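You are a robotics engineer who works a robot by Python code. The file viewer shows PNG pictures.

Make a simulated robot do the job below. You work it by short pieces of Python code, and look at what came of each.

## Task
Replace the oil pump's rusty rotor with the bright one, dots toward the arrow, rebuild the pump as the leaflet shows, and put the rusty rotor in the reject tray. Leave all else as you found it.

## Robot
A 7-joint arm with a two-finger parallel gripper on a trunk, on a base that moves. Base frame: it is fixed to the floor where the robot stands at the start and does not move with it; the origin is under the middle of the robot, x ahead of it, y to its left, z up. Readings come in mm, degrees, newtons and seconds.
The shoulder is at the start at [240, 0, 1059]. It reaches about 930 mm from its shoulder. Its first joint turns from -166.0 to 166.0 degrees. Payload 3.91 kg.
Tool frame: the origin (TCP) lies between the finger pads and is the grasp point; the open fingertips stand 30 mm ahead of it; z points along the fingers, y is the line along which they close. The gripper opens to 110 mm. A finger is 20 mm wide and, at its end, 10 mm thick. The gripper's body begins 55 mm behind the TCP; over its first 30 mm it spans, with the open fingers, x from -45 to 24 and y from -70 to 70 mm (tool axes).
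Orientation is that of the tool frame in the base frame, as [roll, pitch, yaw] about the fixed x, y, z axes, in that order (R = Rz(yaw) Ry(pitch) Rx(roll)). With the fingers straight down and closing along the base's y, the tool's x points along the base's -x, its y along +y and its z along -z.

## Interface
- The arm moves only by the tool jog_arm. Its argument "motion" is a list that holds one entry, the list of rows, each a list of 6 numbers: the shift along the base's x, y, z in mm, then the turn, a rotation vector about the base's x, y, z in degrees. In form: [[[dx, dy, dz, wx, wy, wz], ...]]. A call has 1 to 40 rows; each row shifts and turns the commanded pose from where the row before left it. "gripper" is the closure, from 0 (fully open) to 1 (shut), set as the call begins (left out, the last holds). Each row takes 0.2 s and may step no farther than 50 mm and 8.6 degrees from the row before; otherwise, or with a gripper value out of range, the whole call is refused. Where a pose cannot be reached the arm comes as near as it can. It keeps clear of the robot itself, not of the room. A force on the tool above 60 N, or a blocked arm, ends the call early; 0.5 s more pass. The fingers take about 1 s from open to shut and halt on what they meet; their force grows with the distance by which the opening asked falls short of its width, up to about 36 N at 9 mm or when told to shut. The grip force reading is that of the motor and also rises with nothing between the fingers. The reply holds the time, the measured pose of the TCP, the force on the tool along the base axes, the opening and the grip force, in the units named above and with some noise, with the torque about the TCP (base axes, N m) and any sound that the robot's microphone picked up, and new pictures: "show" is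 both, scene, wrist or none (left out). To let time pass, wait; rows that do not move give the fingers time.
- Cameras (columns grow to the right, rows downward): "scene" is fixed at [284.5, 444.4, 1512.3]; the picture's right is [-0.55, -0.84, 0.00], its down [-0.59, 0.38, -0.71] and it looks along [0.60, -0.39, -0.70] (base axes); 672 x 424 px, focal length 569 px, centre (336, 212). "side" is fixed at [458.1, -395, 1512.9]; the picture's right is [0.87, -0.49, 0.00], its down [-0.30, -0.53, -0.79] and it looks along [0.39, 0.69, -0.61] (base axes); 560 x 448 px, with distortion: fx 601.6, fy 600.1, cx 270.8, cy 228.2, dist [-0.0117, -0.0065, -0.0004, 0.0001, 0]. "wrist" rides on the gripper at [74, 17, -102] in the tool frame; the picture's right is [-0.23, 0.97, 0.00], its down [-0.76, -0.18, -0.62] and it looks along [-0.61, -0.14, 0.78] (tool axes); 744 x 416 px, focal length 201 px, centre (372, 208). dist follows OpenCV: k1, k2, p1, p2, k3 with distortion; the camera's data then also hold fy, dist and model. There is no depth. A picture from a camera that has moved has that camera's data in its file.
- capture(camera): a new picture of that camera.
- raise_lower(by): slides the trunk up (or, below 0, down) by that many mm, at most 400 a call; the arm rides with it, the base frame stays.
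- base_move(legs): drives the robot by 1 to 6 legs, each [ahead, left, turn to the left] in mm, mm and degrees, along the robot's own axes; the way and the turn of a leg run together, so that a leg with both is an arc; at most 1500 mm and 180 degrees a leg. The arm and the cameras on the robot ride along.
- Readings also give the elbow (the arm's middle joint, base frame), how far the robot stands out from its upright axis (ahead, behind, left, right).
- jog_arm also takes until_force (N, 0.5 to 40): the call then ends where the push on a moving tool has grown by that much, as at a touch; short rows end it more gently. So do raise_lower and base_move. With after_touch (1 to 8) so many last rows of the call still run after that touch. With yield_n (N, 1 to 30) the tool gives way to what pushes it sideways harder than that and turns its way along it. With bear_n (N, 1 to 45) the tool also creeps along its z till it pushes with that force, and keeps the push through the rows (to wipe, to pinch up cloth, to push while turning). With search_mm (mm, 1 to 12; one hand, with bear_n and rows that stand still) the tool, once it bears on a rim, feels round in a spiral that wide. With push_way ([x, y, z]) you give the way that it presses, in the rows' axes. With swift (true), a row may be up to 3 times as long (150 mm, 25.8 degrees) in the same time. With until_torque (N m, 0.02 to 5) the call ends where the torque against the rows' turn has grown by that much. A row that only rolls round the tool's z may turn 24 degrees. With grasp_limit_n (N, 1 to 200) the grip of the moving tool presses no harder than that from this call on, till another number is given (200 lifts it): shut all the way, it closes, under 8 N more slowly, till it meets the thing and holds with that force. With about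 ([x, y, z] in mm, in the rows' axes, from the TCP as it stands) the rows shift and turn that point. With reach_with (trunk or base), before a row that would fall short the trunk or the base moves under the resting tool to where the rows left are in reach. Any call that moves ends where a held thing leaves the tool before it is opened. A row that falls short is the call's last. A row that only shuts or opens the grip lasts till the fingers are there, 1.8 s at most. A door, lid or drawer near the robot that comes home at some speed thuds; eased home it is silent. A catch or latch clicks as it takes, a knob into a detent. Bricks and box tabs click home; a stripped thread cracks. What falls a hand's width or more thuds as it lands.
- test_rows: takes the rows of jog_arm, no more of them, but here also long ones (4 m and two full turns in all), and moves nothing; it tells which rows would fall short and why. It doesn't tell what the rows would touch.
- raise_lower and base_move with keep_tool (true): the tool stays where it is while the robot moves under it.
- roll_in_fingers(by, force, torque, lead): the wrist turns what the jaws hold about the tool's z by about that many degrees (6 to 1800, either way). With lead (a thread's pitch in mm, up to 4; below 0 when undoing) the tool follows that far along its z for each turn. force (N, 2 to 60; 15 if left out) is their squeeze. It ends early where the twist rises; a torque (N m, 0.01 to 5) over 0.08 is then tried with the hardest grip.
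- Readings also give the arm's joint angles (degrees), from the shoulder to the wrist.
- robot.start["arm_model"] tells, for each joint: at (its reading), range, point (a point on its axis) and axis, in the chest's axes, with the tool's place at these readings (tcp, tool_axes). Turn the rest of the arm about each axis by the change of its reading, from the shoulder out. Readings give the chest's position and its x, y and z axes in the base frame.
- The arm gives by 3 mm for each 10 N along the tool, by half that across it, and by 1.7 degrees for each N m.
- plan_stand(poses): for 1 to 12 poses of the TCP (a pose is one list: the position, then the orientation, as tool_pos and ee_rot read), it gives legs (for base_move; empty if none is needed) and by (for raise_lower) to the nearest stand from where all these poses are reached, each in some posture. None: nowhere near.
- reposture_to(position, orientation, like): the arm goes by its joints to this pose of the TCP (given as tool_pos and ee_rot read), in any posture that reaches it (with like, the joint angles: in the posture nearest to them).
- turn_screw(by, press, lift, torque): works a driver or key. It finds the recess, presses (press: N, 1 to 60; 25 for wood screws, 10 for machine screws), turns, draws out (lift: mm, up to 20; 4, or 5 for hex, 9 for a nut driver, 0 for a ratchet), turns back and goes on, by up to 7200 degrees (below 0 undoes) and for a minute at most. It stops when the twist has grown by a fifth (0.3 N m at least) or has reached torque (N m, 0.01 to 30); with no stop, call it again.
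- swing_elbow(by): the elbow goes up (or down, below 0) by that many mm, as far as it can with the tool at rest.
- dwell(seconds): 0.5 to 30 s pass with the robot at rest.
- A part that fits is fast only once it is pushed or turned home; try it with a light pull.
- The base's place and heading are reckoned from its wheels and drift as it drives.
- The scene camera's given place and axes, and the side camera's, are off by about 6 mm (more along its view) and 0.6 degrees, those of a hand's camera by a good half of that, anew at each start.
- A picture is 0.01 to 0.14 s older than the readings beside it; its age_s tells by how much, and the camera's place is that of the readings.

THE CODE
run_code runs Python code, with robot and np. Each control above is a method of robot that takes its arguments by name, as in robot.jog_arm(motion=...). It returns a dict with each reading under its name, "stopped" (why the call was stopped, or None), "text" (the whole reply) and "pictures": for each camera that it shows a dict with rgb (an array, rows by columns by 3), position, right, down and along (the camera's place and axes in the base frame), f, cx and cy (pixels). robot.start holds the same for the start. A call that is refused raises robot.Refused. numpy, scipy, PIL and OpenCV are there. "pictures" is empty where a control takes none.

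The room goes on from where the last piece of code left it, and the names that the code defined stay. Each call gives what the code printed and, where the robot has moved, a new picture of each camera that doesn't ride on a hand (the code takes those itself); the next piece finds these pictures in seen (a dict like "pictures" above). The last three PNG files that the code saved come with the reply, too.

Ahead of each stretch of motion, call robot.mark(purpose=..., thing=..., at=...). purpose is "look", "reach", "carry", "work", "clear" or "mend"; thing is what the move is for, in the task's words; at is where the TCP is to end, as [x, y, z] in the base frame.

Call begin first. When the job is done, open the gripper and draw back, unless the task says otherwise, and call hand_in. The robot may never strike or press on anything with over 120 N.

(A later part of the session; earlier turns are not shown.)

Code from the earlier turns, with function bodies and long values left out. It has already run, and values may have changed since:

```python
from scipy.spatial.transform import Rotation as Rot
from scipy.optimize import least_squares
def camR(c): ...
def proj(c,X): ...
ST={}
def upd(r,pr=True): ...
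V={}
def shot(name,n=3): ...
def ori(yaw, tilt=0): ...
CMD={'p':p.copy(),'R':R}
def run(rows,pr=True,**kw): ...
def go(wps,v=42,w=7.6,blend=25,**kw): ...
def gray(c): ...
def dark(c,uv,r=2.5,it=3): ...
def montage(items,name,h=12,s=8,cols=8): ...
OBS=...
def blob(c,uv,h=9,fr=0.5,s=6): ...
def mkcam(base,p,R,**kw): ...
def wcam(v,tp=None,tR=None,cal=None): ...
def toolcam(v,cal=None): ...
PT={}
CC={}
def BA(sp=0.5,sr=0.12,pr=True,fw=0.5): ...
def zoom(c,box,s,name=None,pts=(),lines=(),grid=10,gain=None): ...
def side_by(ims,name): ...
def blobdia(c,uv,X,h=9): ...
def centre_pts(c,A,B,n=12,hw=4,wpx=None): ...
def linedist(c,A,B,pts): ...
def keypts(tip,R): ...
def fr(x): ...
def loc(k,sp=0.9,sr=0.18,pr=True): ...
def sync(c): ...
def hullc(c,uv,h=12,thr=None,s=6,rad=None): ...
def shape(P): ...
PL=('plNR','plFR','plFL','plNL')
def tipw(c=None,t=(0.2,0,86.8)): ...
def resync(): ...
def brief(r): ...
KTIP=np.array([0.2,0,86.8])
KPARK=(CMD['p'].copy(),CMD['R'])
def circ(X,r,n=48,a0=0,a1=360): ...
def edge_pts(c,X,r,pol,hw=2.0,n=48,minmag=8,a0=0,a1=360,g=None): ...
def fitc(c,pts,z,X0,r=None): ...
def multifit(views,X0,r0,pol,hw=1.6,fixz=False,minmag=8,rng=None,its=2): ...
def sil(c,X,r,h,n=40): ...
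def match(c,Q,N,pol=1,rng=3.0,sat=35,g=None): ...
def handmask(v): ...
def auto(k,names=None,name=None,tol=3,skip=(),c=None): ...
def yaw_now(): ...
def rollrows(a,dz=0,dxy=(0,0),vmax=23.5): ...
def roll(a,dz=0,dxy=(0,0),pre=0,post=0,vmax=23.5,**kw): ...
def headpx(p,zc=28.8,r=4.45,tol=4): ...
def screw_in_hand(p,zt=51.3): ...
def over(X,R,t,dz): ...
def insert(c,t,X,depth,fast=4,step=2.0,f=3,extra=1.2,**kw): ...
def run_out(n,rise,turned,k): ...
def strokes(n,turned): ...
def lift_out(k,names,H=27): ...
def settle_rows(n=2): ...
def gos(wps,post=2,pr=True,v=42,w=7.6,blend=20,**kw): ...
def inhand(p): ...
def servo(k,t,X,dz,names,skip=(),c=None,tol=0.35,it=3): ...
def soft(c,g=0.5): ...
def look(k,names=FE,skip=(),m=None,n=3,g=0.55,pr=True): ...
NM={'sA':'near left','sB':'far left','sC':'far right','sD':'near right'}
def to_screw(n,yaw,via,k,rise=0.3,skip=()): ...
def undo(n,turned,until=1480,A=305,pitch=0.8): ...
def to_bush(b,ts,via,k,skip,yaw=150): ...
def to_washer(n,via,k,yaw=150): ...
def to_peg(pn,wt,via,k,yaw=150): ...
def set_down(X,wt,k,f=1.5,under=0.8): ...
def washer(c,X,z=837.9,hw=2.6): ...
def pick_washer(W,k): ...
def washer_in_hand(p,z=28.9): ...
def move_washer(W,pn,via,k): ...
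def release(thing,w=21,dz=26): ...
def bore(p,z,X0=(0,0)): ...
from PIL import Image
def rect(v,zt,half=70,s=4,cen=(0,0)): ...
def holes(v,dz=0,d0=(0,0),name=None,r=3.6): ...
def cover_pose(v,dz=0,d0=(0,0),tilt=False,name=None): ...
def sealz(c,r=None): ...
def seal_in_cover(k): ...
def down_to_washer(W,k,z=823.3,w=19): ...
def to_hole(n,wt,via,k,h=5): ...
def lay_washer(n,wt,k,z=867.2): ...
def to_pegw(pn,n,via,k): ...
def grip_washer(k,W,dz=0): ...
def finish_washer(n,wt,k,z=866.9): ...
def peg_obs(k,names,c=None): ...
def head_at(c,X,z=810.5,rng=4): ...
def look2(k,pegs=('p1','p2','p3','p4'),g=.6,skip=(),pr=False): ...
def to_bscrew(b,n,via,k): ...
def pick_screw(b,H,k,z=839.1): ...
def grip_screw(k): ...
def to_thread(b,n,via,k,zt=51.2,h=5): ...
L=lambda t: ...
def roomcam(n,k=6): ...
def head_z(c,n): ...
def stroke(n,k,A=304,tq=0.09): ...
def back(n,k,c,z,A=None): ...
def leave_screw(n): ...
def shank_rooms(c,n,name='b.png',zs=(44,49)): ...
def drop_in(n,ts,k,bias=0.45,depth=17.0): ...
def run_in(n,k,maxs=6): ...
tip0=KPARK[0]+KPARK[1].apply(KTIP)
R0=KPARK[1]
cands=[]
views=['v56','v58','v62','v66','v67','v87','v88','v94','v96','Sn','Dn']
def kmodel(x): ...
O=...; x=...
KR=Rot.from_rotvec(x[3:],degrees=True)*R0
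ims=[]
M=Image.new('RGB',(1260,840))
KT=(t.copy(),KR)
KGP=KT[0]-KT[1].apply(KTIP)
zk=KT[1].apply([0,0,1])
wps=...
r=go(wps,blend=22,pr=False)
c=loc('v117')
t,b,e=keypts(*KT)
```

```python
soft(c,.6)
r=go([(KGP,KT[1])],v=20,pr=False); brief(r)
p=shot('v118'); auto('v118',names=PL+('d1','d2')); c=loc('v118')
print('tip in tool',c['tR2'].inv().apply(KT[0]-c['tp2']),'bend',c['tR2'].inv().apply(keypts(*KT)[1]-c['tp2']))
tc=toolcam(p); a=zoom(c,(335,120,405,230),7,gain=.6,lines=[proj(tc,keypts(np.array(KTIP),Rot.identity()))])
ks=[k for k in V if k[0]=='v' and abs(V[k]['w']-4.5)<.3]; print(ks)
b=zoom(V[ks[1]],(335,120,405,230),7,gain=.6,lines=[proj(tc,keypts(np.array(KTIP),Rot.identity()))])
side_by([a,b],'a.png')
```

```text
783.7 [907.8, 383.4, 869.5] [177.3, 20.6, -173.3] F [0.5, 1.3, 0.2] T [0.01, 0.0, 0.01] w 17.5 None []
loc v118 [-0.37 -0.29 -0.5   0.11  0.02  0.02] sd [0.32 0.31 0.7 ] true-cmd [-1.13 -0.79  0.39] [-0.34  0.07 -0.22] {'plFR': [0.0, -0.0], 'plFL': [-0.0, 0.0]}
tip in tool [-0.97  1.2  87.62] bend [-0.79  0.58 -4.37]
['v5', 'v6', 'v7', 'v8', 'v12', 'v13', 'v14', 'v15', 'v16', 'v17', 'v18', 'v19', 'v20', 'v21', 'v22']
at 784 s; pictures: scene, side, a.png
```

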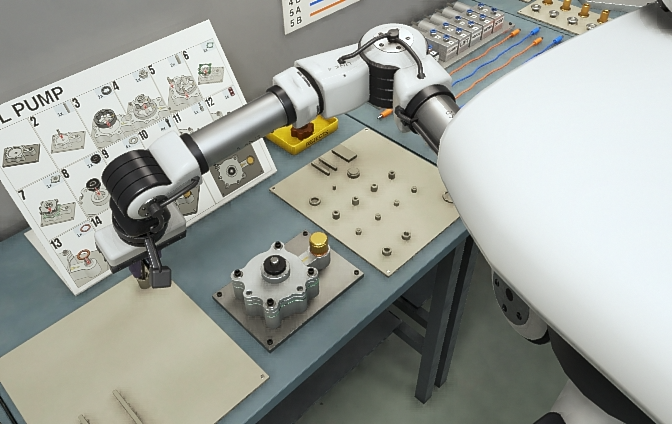

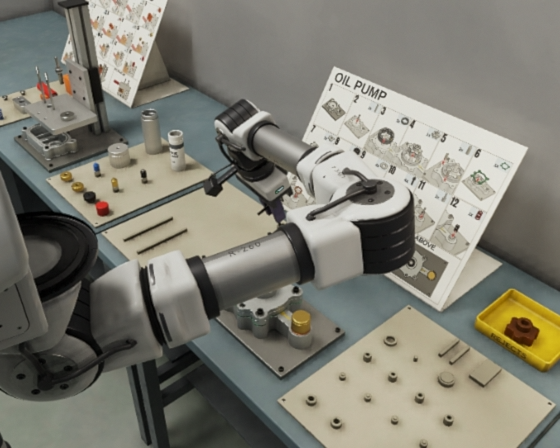

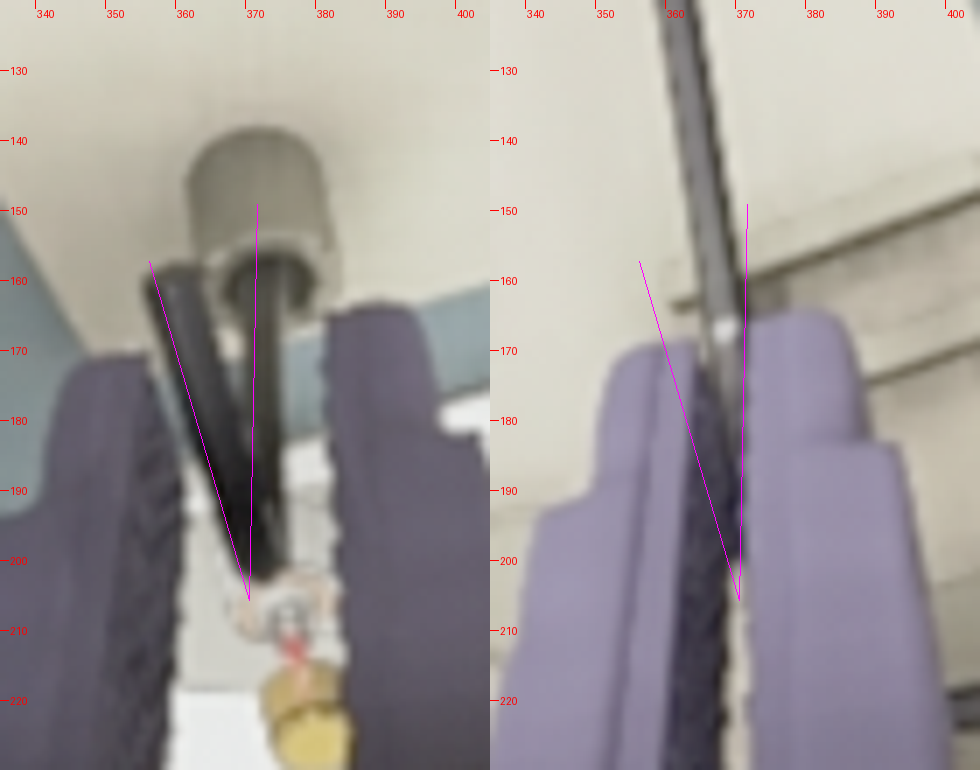

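```python
d=c['tR2'].apply([-0.7,1.1,0.6])
r=run([[*d,0,0,0],[0]*6,[0]*6],gripper=1.0,grasp_limit_n=200,pr=False); brief(r); print(r['grip_force'])
p=shot('v119'); auto('v119',names=PL+('d1','d2')); c=loc('v119'); soft(c,.5)
print('tip in tool',c['tR2'].inv().apply(KT[0]-c['tp2']))
a=zoom(c,(335,120,405,230),7,gain=.6,lines=[proj(tc,keypts(np.array(KTIP),Rot.identity()))])
b=zoom(V['v22'],(335,120,405,230),7,gain=.6,lines=[proj(tc,keypts(np.array(KTIP),Rot.identity()))])
b2=zoom(V['v13'],(335,120,405,230),7,gain=.6,lines=[proj(tc,keypts(np.array(KTIP),Rot.identity()))])
side_by([a,b,b2],'a.png')
```

```text
784.4 [909.2, 383.8, 869.9] [177.2, 20.5, -173.1] F [-0.36, -0.46, -0.2] T [0.0, 0.0, -0.01] w 4.5 None []
36.0
loc v119 [-0.85  0.47 -0.67  0.1   0.02 -0.12] sd [0.32 0.32 0.73] true-cmd [-0.93 -0.85  0.89] [-0.27  0.19 -0.13] {'plFR': [-0.0, -0.0], 'plFL': [0.0, -0.0]}
tip in tool [-0.07 -0.01 87.42]
at 784 s; pictures: scene, side, a.png
```

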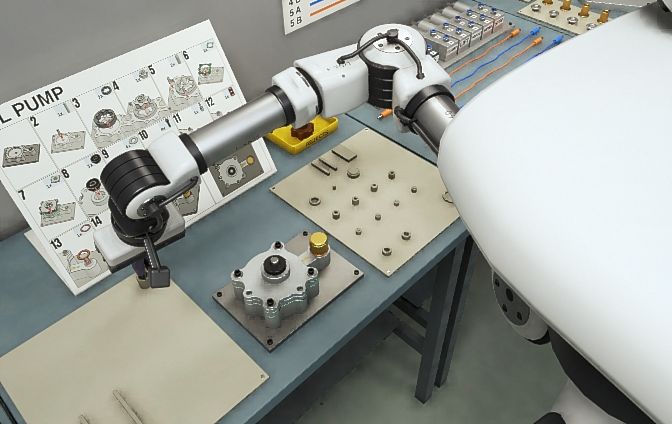

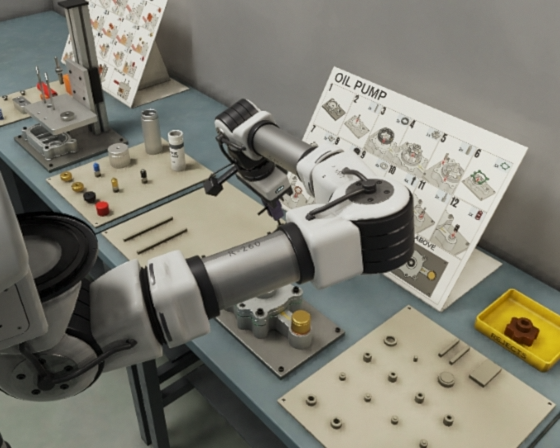

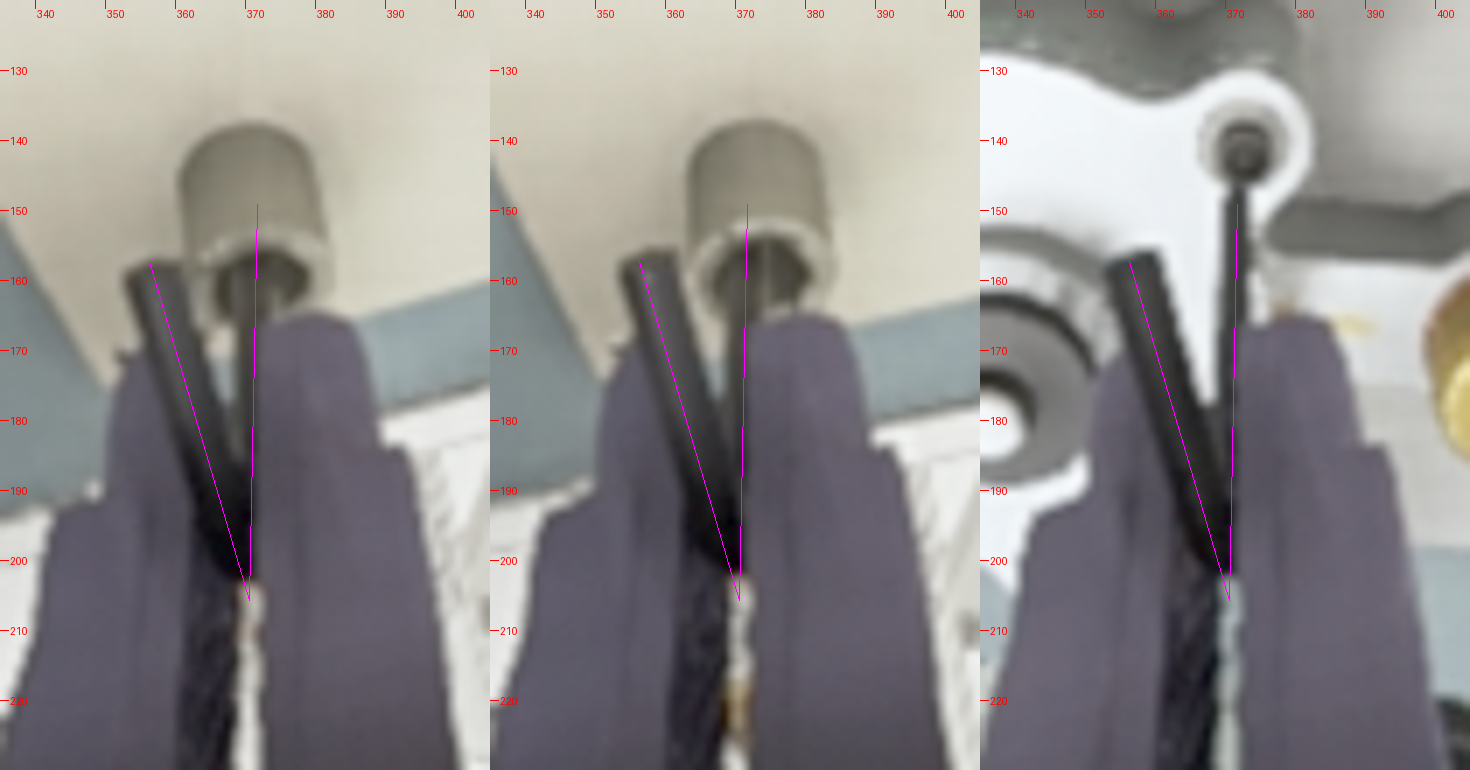

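```python
KTIP2=np.array([0.0,0.0,87.2])
robot.mark(purpose='carry',thing='hex key',at=[*PT['sB'][:2],935])
zk=CMD['R'].apply([0,0,1]); p0=CMD['p'].copy(); R130=ori(130,0)
wps=[(p0-45*zk,None),([865,335,958],ori(160,-8)),([*PT['sB'][:2],958],ori(133,0)),([*PT['sB'][:2],936],R130)]
r=go(wps,blend=14,pr=False); brief(r)
c=look('v120',names=PL+('d1','d2'),g=.6)
def key_tip(p,zt=87.2):
    tc=toolcam(p); pts=centre_pts(tc,[0,0,55],[0,0,80],n=10,hw=4); return pts,linedist(tc,[0,0,55],[0,0,80],pts) if len(pts) else None
print(key_tip(V['v120'])[1], tipw(c,KTIP2)-PT['sB'],ST['q'][6])
def key_rooms(c,n,name='b.png'):
    ims=[]
    for nm in 'SD':
        C=roomcam(nm); A,B=tipw(c,[0,0,50]),tipw(c,[0,0,80]); pts=centre_pts(C,A,B,n=10,hw=3.5)
        a_,b_=proj(C,[A,B]); t=(b_-a_)/np.linalg.norm(b_-a_); nn=np.array([-t[1],t[0]])
        J=np.array([(proj(C,tipw(c,np.array([0,0,70.])+e))[0]-proj(C,tipw(c,[0,0,70.]))[0])@nn for e in np.eye(3)[:2]])
        print(nm,linedist(C,A,B,pts).round(2) if len(pts) else None,'px/mm',J)
        P=[tipw(c,[0,0,z]) for z in (40,87.2)]; uv=proj(C,P[1])[0]; box=(int(uv[0])-18,int(uv[1])-32,int(uv[0])+18,int(uv[1])+12)
        ims.append(zoom(C,box,12,gain=.7,pts=proj(C,P+[np.r_[PT[n][:2],843]])))
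    tc=toolcam(c); ims.append(zoom(c,(355,128,391,172),12,gain=.6,lines=[proj(tc,circ(KTIP2,2.3)),proj(c,circ(np.r_[PT[n][:2],843],4.25))]))
    side_by(ims,name)
key_rooms(c,'sB')
```

```text
787.0 [830.5, 271.2, 936.0] [179.9, 0.0, 129.9] F [0.2, -0.2, 0.8] T [0.01, 0.0, 0.04] w 4.5 None []
loc v120 [-0.27  0.96  0.39  0.    0.04 -0.  ] sd [0.45 0.34 0.52] true-cmd [1.08 0.01 0.39] [ 0.07 -0.04 -0.1 ] {'plNR': [0.0, -0.0], 'plFL': [0.0, 0.0], 'plNL': [-0.0, -0.1], 'd1': [-0.0, 0.1]}
[-0.15 -0.15 -0.19 -0.21 -0.18 -0.15 -0.13 -0.09 -0.09 -0.17] [1.14 0.12 8.74] -41.0
S [-0.05  0.01  0.05  0.08  0.08  0.12  0.15  0.14  0.16  0.15] px/mm [0.38 0.58]
D [-0.14 -0.13 -0.13 -0.12 -0.12 -0.12 -0.12 -0.11 -0.1  -0.1 ] px/mm [ 0.56 -0.22]
at 787 s; pictures: scene, side, b.png
```

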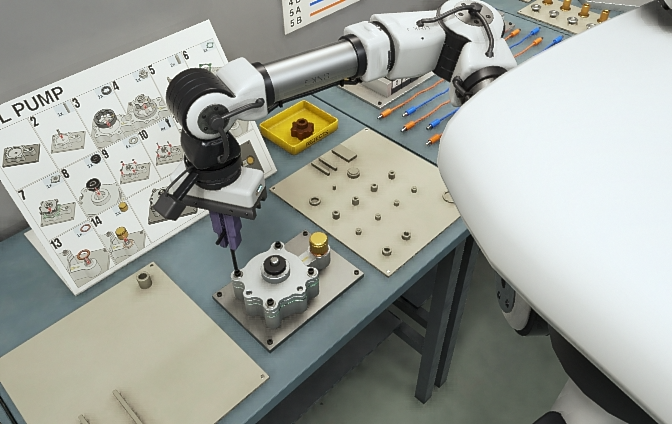

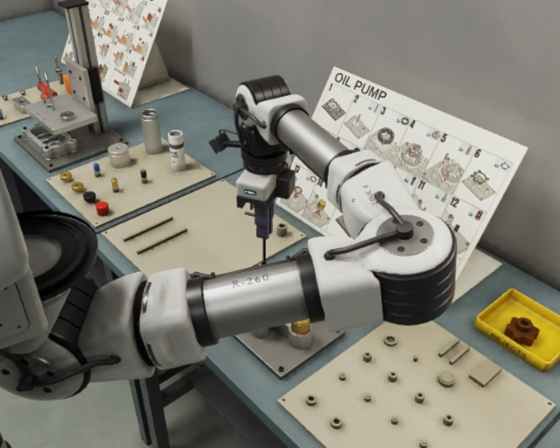

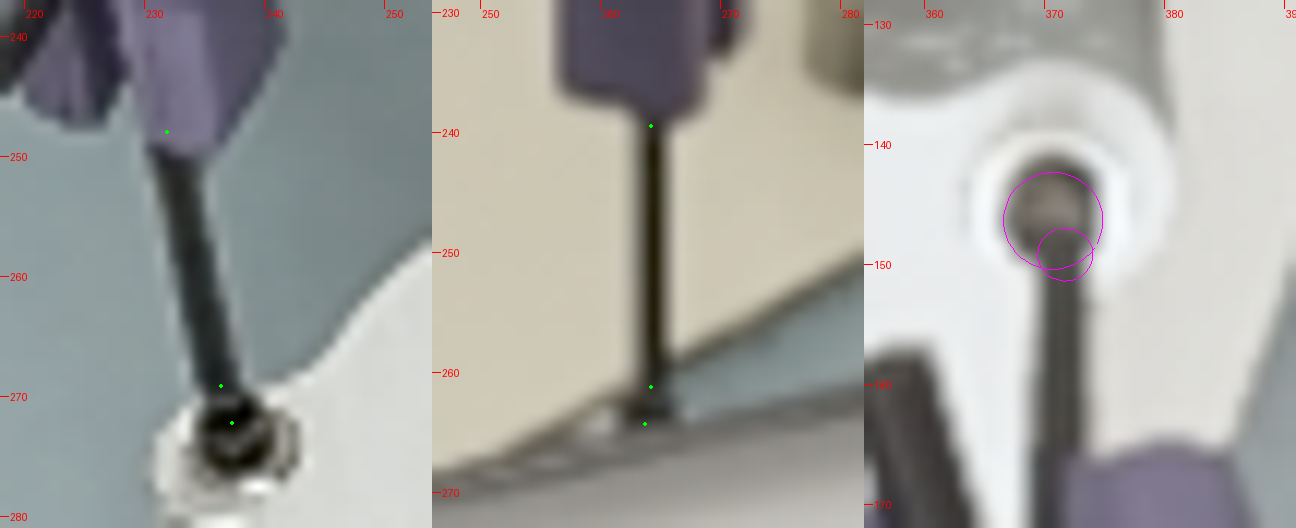

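```python
robot.mark(purpose='work',thing='tighten cover screw '+NM['sB'],at=[*PT['sB'][:2],928.5])
r=upd(robot.turn_screw(by=200,press=10,lift=5)); print(r['text'][-500:])
shot('v121'); auto('v121',names=PL+('d1','d2')); c=loc('v121'); print(c['tp2'],tipw(c,KTIP2)-PT['sB'])
key_rooms(c,'sB')
```

```text
time_s: 823.5 | tool_pos: [830.5, 272.2, 927.5] | ee_rot: [178.9, 0.1, 172.7] | contact_force: [1.5, -0.9, -0.8] | torque: [0.04, -0.03, 0.26] | gripper_width: 4.6 | grip_force: 35.7 | joint angles: [31.1, 96.3, -82.2, 120.3, -80.9, 92.5, -83.0] | turned: 156.0 | stopped: the grip bears no more twist
1, 172.7]
contact_force: [1.5, -0.9, -0.8]
torque: [0.04, -0.03, 0.26]
gripper_width: 4.6
grip_force: 35.7
joint angles: [31.1, 96.3, -82.2, 120.3, -80.9, 92.5, -83.0]
elbow: [790.1, -90.4, 1104.5]
trunk travel left (down, up): [-576.0, 107.0]
robot x, y, heading: [226.5, 66.6, -0.0]
stands out: [654.0, 340.0, 340.0, 340.0]
chest position: [367.9, 65.1, 1060.0]
chest axes: [[1.0, -0.0027, 0.0001], [0.0027, 1.0, 0.0002], [-0.0001, -0.0002, 1.0]]
turned: 156.0
stopped: the grip bears no more twist
loc v121 [-0.89 -0.62  0.2  -0.    0.04 -0.  ] sd [0.41 0.29 0.42] true-cmd [-0.19 -0.57 -8.54] [ 0.9  -0.59 42.76] {'plNR': [-0.0, -0.0], 'plFR': [-0.1, 0.1], 'plFL': [-0.1, 0.1], 'plNL': [0.0, -0.1], 'd1': [0.3, 0.2], 'd2': [-0.1, -0.1]}
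[829.61 271.58 927.7 ] [0.76 1.07 0.06]
S [-0.49 -0.5  -0.53 -0.58 -0.64 -0.68 -0.69 -0.72 -0.75 -0.8 ] px/mm [-0.13  0.68]
D [ 0.06  0.05  0.04  0.04  0.03  0.02  0.03  0.01 -0.09 -0.2 ] px/mm [0.55 0.22]
at 824 s; pictures: scene, side, b.png
```

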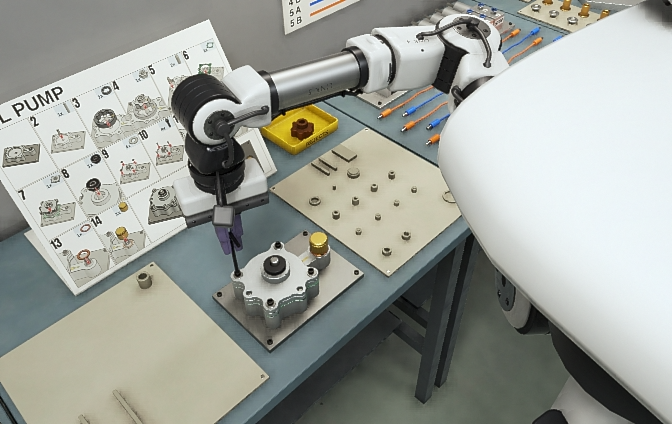

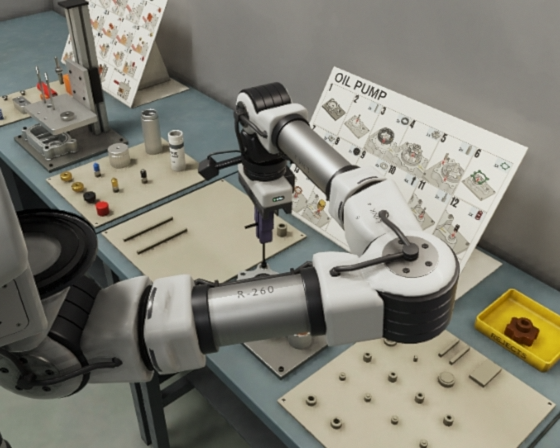

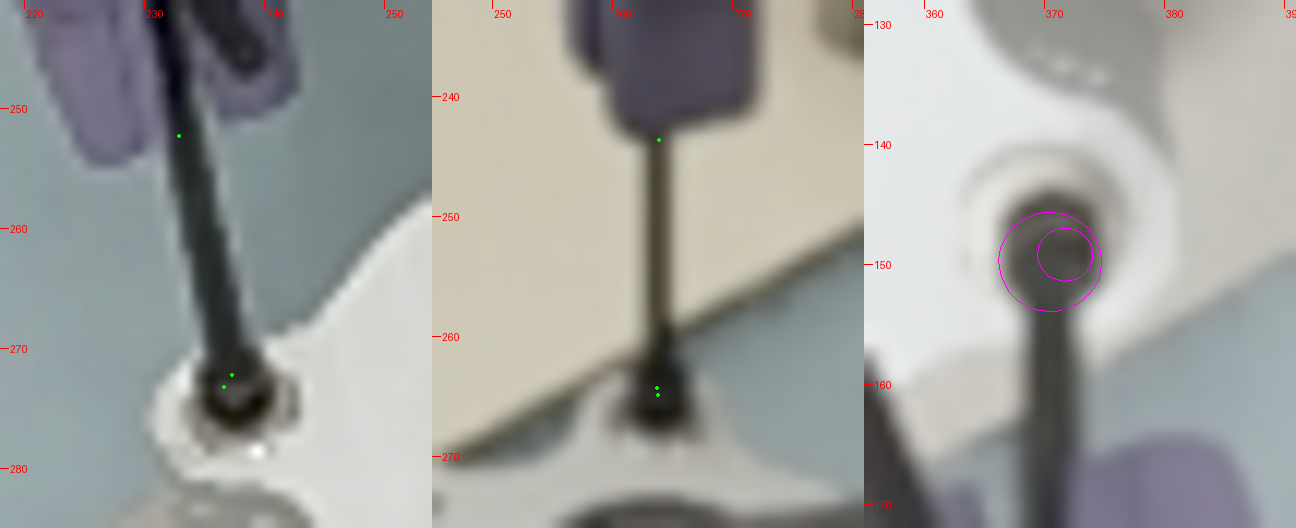

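```python
tc=toolcam(V['v121'])
ims=[zoom(V[k],(335,120,405,230),7,gain=.6,lines=[proj(tc,keypts(KTIP2,Rot.identity()))]) for k in ('v120','v121')]
side_by(ims,'a.png')
def key_twist(p):
    tc=toolcam(p); a=0
    for it in range(3):
        R=Rot.from_euler('z',a,degrees=True); t,b,e=keypts(KTIP2,R); pts=centre_pts(tc,b+(e-b)*.55,b+(e-b)*.92,n=6,hw=8)
        if not len(pts): return None
        s=least_squares(lambda x: linedist(tc,b,keypts(KTIP2,Rot.from_euler('z',x[0],degrees=True))[2],pts),[a]); a=s.x[0]
    return a
print([key_twist(V[k]) for k in ('v120','v121')])
```

```text
[np.float64(-0.4031078929015617), np.float64(-4.985756821963421)]
at 824 s; pictures: a.png
```

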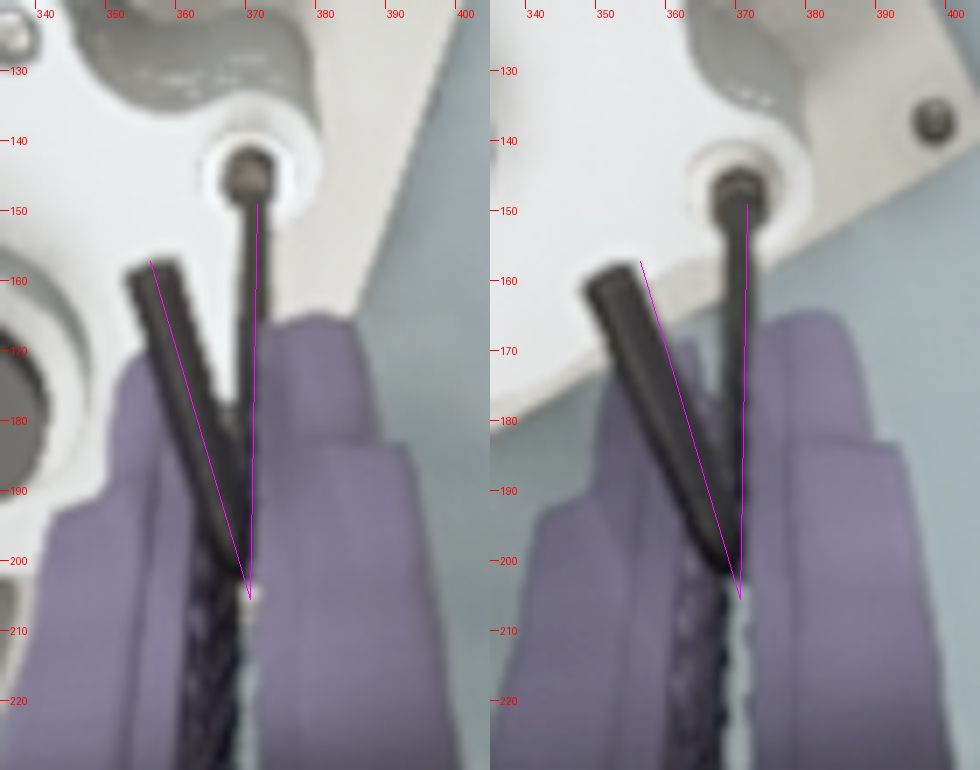

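```python
def key_out(c,k,a=5.5):
    CMD['p']=c['tp2'].copy(); CMD['R']=c['tR2']
    r=run([[0,0,0,0,0,a*.6],[0,0,0.5,0,0,a*.4],[0,0,2,0,0,0],[0,0,3.5,0,0,0],[0,0,4,0,0,0]],until_force=10,pr=False); brief(r)
    p=shot(k); print('twist',key_twist(p),key_tip(p)[1]); return r
def key_to(n,k,via,yaw):
    robot.mark(purpose='carry',thing='hex key',at=[*PT[n][:2],935])
    r=go(via+[([*PT[n][:2],via[-1][0][2]-6],ori(yaw+2,0)),([*PT[n][:2],935.5],ori(yaw,0))],blend=14,pr=False); brief(r)
    c=look(k,names=PL+('d1','d2'),g=.6); print(tipw(c,KTIP2)-PT[n],ST['q'][6]); key_rooms(c,n); return c
r=key_out(c,'v122')
if not r['stopped']:
    c=key_to('sD','v123',[([*PT['sB'][:2],960],ori(172,0)),([800,225,966],ori(150,0))],130)
```

```text
825.1 [828.1, 270.2, 929.7] [179.2, 0.2, 177.6] F [0.7, -0.7, 3.2] T [-0.05, 0.01, 0.01] w 4.3 stopped in row 5: the force on the tool changed by as much as was asked; the commanded pose now lies on the row's line, as far along as the tool got []
twist -1.427516835954723 [-0.48 -0.49 -0.52 -0.53 -0.5  -0.53 -0.56 -0.56 -0.53 -0.48]
at 825 s; pictures: scene, side
```

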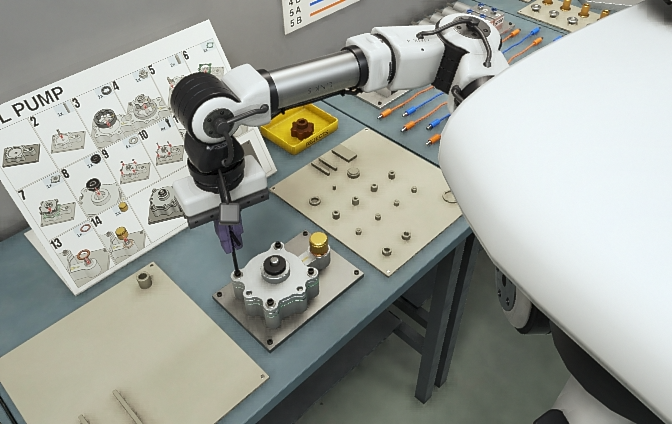

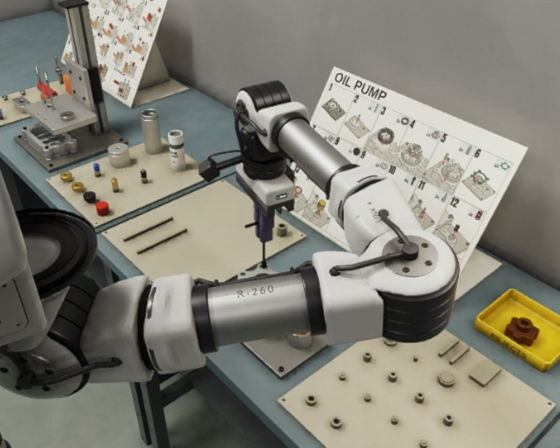

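```python
auto('v122',names=PL+('d1','d2')); c=loc('v122'); print(c['tp2'],c['tR2'].as_euler('xyz',degrees=True),tipw(c,KTIP2)-PT['sB'])
print('screw in tool',c['tR2'].inv().apply(PT['sB']-c['tp2']))
ims=[zoom(V[k],(335,120,405,230),7,gain=.6,lines=[proj(tc,keypts(KTIP2,Rot.identity()))]) for k in ('v120','v121','v122')]
side_by(ims,'a.png'); key_rooms(c,'sB')
```

```text
loc v122 [ 0.88  1.18  0.34  0.04 -0.08  0.03] sd [0.42 0.3  0.41] true-cmd [-0.62 -0.2  -7.66] [-0.26 -0.2  -0.57] {'plNR': [0.0, 0.0], 'plFR': [-0.0, 0.0], 'plFL': [-0.1, 0.0], 'plNL': [0.1, -0.1], 'd1': [0.0, 0.0], 'd2': [-0.0, 0.0]}
[828.98 271.38 930.04] [179.16   0.28 177.63] [0.31 0.49 2.39]
screw in tool [ 0.3  -0.54 89.59]
S [-0.3  -0.31 -0.28 -0.26 -0.26 -0.3  -0.33 -0.31 -0.33 -0.42] px/mm [-0.19  0.66]
D [-0.11 -0.12 -0.12 -0.11 -0.11 -0.12 -0.11 -0.09 -0.12 -0.21] px/mm [0.53 0.27]
at 825 s; pictures: a.png, b.png
```

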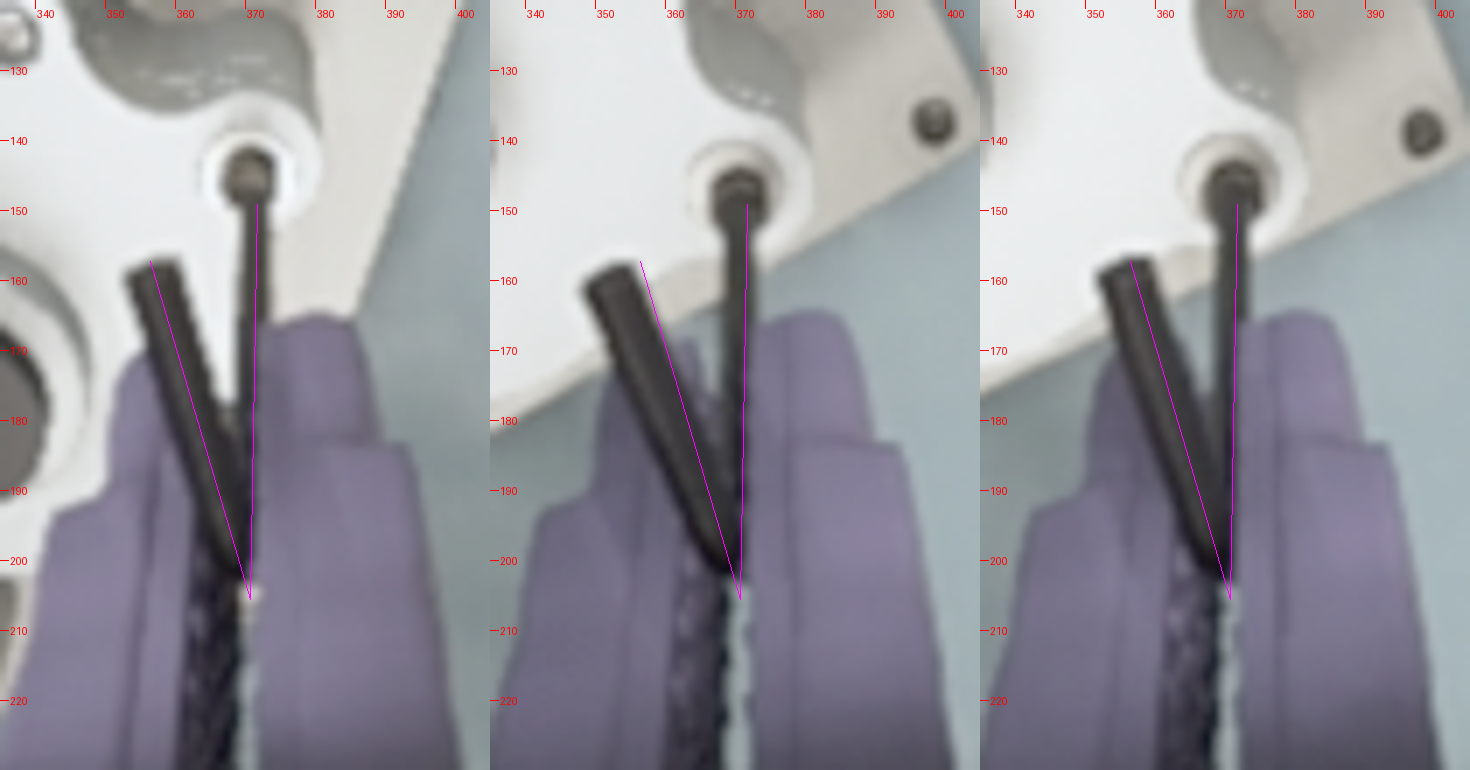

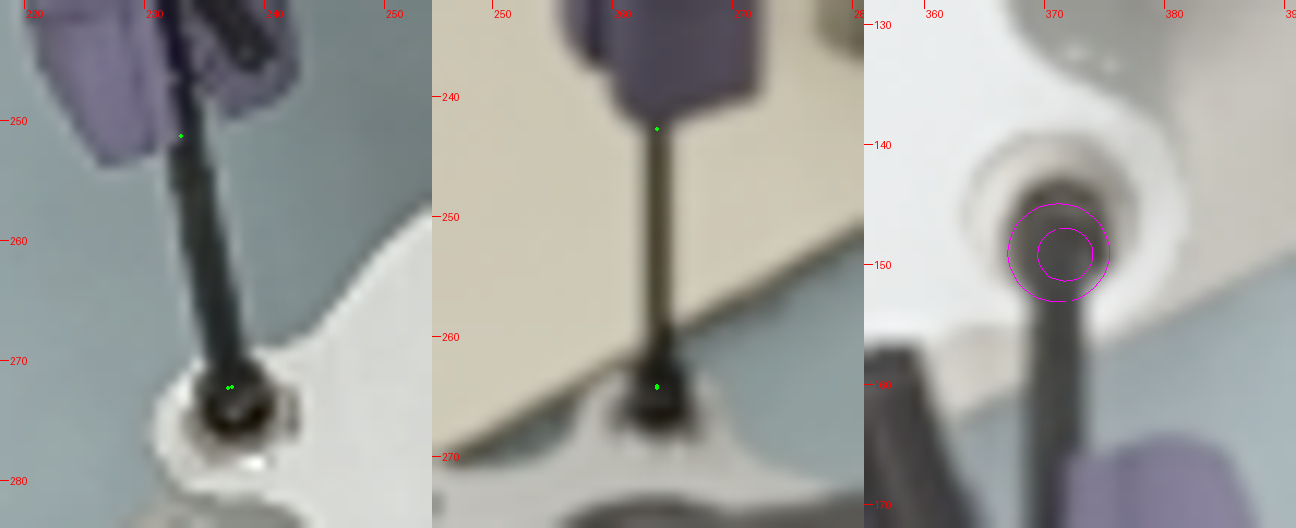

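```python
CMD['p']=c['tp2'].copy()-[0,0,0.8]; CMD['R']=c['tR2']
c=key_to('sD','v123',[([*PT['sB'][:2],960],ori(175,0)),([800,225,966],ori(150,0))],130)
print(key_twist(V['v123']))
```

```text
827.4 [771.5, 178.6, 935.4] [179.8, -0.2, 130.3] F [-0.5, 0.2, -0.1] T [-0.02, -0.01, 0.01] w 4.3 None []
loc v123 [-0.32 -0.01  0.32  0.02  0.01  0.03] sd [0.43 0.46 0.34] true-cmd [0.26 0.23 0.22] [ 0.3  -0.01  0.33] {'plNR': [-0.1, 0.1], 'plFR': [-0.1, 0.1], 'plFL': [0.0, -0.1], 'd1': [0.3, -0.1], 'd2': [-0.1, 0.0]}
[0.28 0.69 8.03] -42.4
S [-0.01  0.01  0.05  0.07  0.04 -0.01 -0.06 -0.08 -0.09  0.08] px/mm [0.24 0.64]
D [0.15 0.14 0.11 0.08 0.13 0.2  0.19 0.17 0.15 0.16] px/mm [ 0.61 -0.24]
-1.064339095031277
at 827 s; pictures: scene, side, b.png
```

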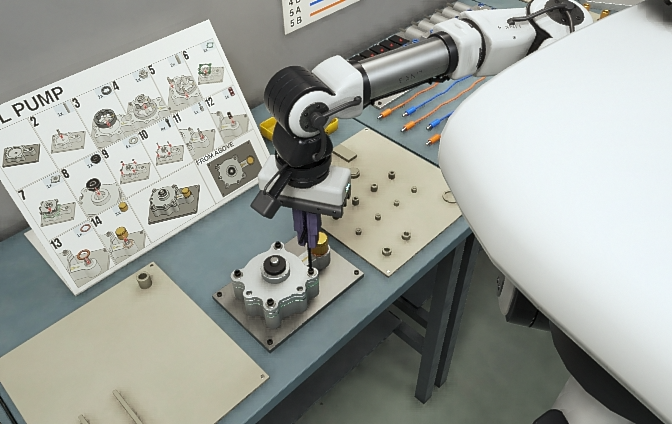

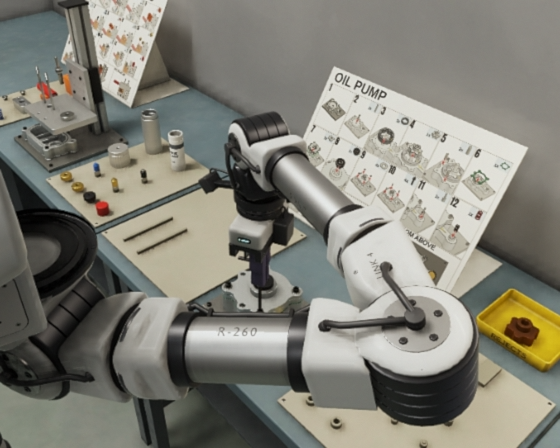

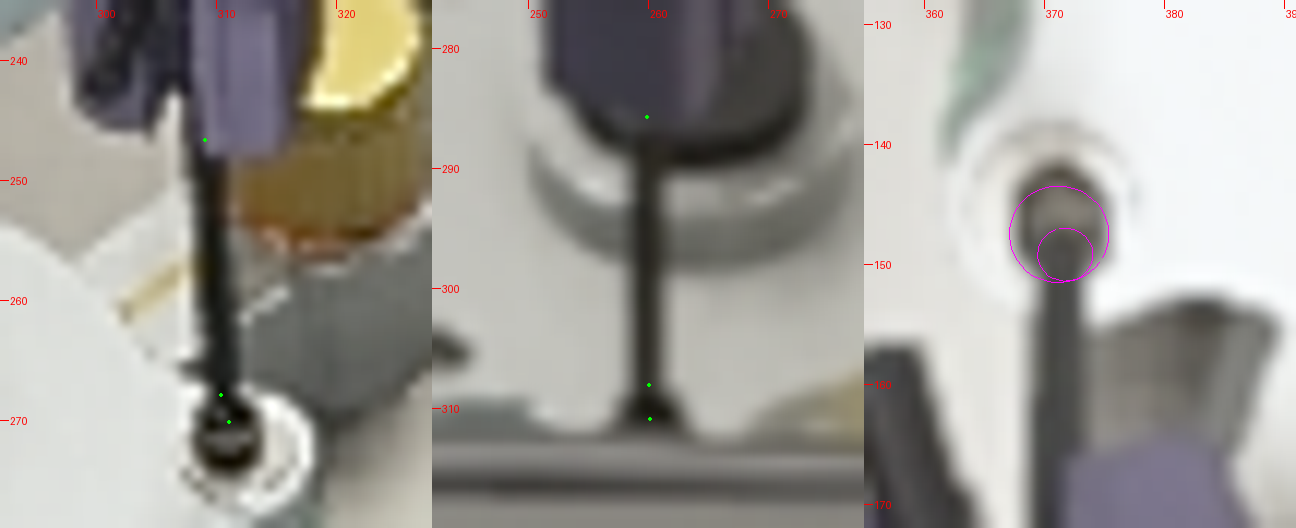

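```python
def tighten(n,k,by=250):
    robot.mark(purpose='work',thing='tighten cover screw '+NM[n],at=[*PT[n][:2],928.5])
    r=upd(robot.turn_screw(by=by,press=10,lift=5))
    shot(k); auto(k,names=PL+('d1','d2')); c=loc(k,pr=False); print(c['tp2'],tipw(c,KTIP2)-PT[n],'twist',key_twist(V[k]))
    key_rooms(c,n); return r,c
r,c=tighten('sD','v124')
```

```text
time_s: 890.0 | tool_pos: [771.7, 181.8, 927.0] | ee_rot: [-178.8, 1.1, 112.1] | contact_force: [-0.4, 0.7, -1.3] | mean force: [0.08, -0.4, 0.97] | torque: [0.02, 0.12, -0.03] | gripper_width: 4.3 | grip_force: 35.9 | joint angles: [47.1, 98.8, -80.9, 135.6, -76.6, 91.5, -23.1] | turned: 0.0 | stopped: the bit has found no recess
[771.7  181.97 928.16] [-0.18  1.36  0.5 ] twist -0.1217657162608873
S [-0.36 -0.38 -0.48 -0.46 -0.5  -0.55 -0.54 -0.35 -0.43 -0.55] px/mm [0.45 0.51]
D [-0.35 -0.28 -0.2  -0.33 -0.49 -0.53 -0.53 -0.52 -0.52 -0.55] px/mm [ 0.5  -0.42]
at 890 s; pictures: scene, side, b.png
```

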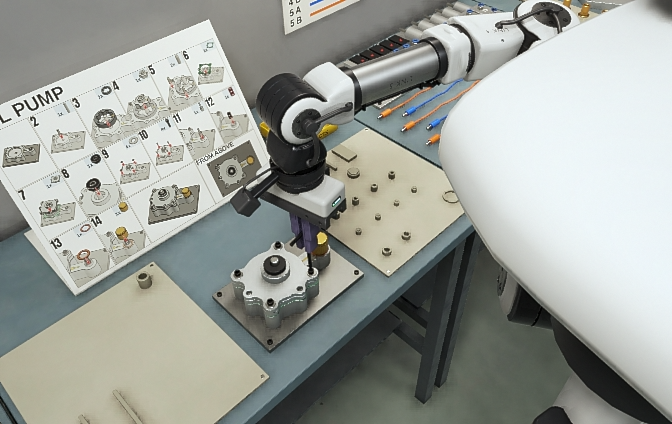

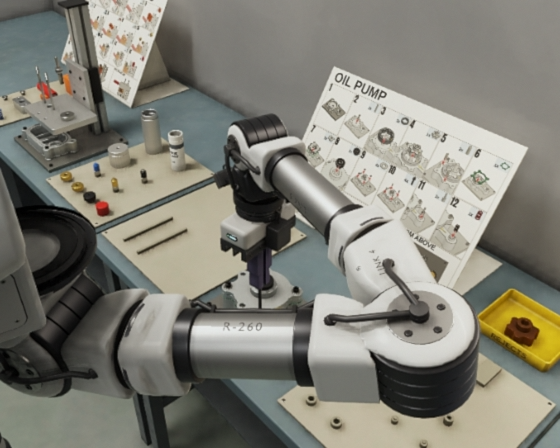

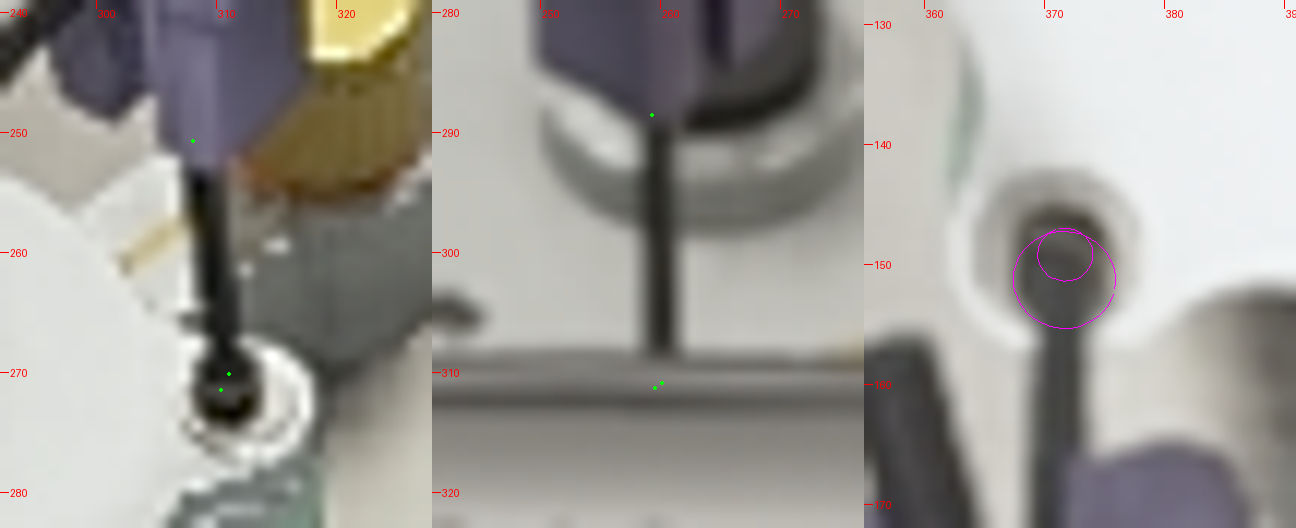

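```python
def upright_rows(c,n=3):
    z=c['tR2'].apply([0,0,1]); rv=np.degrees(np.cross(z,[0,0,-1.])); return [[0,0,0,*(rv/n)]]*n, rv
tipv=(np.r_[PT['sD'][:2],840.8]-c['tp2']); print(tipv,c['tR2'].inv().apply(tipv))
rows,rv=upright_rows(c); print(rv)
rows=[[float(x) for x in r_] for r_ in rows]+[[0,0,0,0,0,-3.0]]*36
r=upd(robot.jog_arm(motion=[rows],about=[float(x) for x in tipv],bear_n=7,until_torque=0.24))
shot('v125'); auto('v125',names=PL+('d1','d2')); c=loc('v125',pr=False); print(c['tp2'],c['tR2'].as_euler('xyz',degrees=True),'screw in tool',c['tR2'].inv().apply(PT['sD']-c['tp2']),'twist',key_twist(V['v125']))
key_rooms(c,'sD')
```

```text
[ -0.79  -3.61 -87.36] [-1.33 -0.34 87.43]
[ 1.48 -0.64  0.  ]
time_s: 898.2 | tool_pos: [772.5, 178.1, 927.6] | ee_rot: [-179.9, 0.0, 4.8] | contact_force: [-3.0, -0.5, 7.5] | torque: [-0.02, -0.08, 0.23] | gripper_width: 4.3 | grip_force: 35.9 | joint angles: [50.5, 110.5, -85.1, 136.5, -72.2, 78.5, 80.2] | joints allow a turn about the tool's z of: [90.0, -260.0]
[772.3  178.19 927.73] [-179.91    0.01    4.83] screw in tool [-1.35 -0.15 87.24] twist -1.537067375701355
S [-0.01 -0.14 -0.22 -0.24 -0.26 -0.25 -0.2  -0.07  0.04 -0.13] px/mm [ 0.37 -0.56]
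D None px/mm [-0.54 -0.36]
at 898 s; pictures: scene, side, b.png
```

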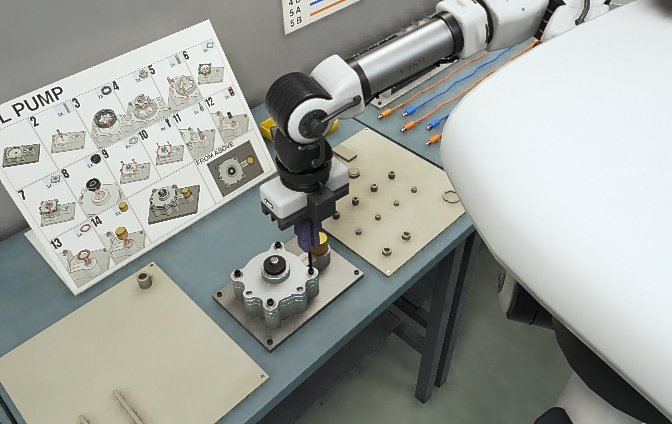

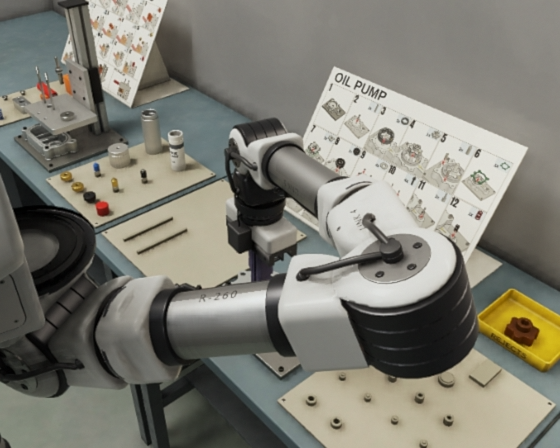

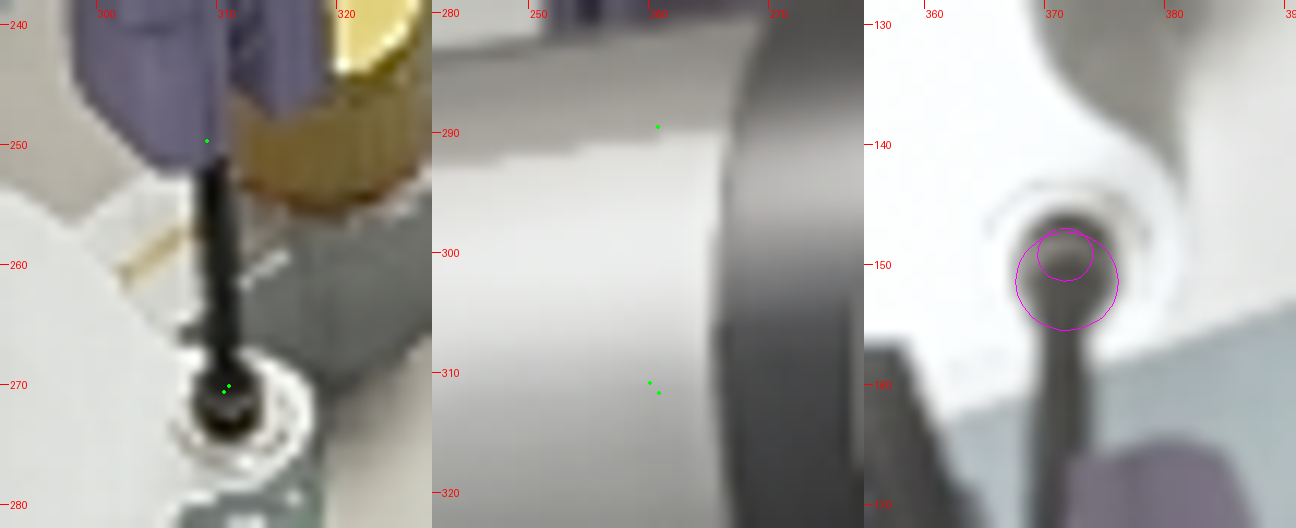

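```python
tipv=(np.r_[PT['sD'][:2],840.8]-c['tp2'])
rows=[[0,0,0,0,0,-2.5]]*16
r=upd(robot.jog_arm(motion=[rows],about=[float(x) for x in tipv],bear_n=7,until_torque=0.09))
shot('v126'); auto('v126',names=PL+('d1','d2')); c=loc('v126',pr=False); print(c['tp2'],c['tR2'].as_euler('xyz',degrees=True),'screw in tool',c['tR2'].inv().apply(PT['sD']-c['tp2']),'twist',key_twist(V['v126']))
```

```text
time_s: 903.4 | tool_pos: [771.3, 178.5, 926.7] | ee_rot: [-179.9, -0.2, -35.0] | contact_force: [-2.1, 1.4, 7.5] | torque: [-0.14, -0.04, 0.27] | gripper_width: 4.4 | grip_force: 36.3 | joint angles: [51.1, 116.6, -87.2, 136.8, -69.5, 72.8, 118.1] | joints allow a turn about the tool's z of: [50.0, -300.0]
[771.3  177.82 927.28] [-179.91   -0.23  -34.99] screw in tool [-0.98 -0.09 86.79] twist -2.951571591406546
at 903 s; pictures: scene, side
```

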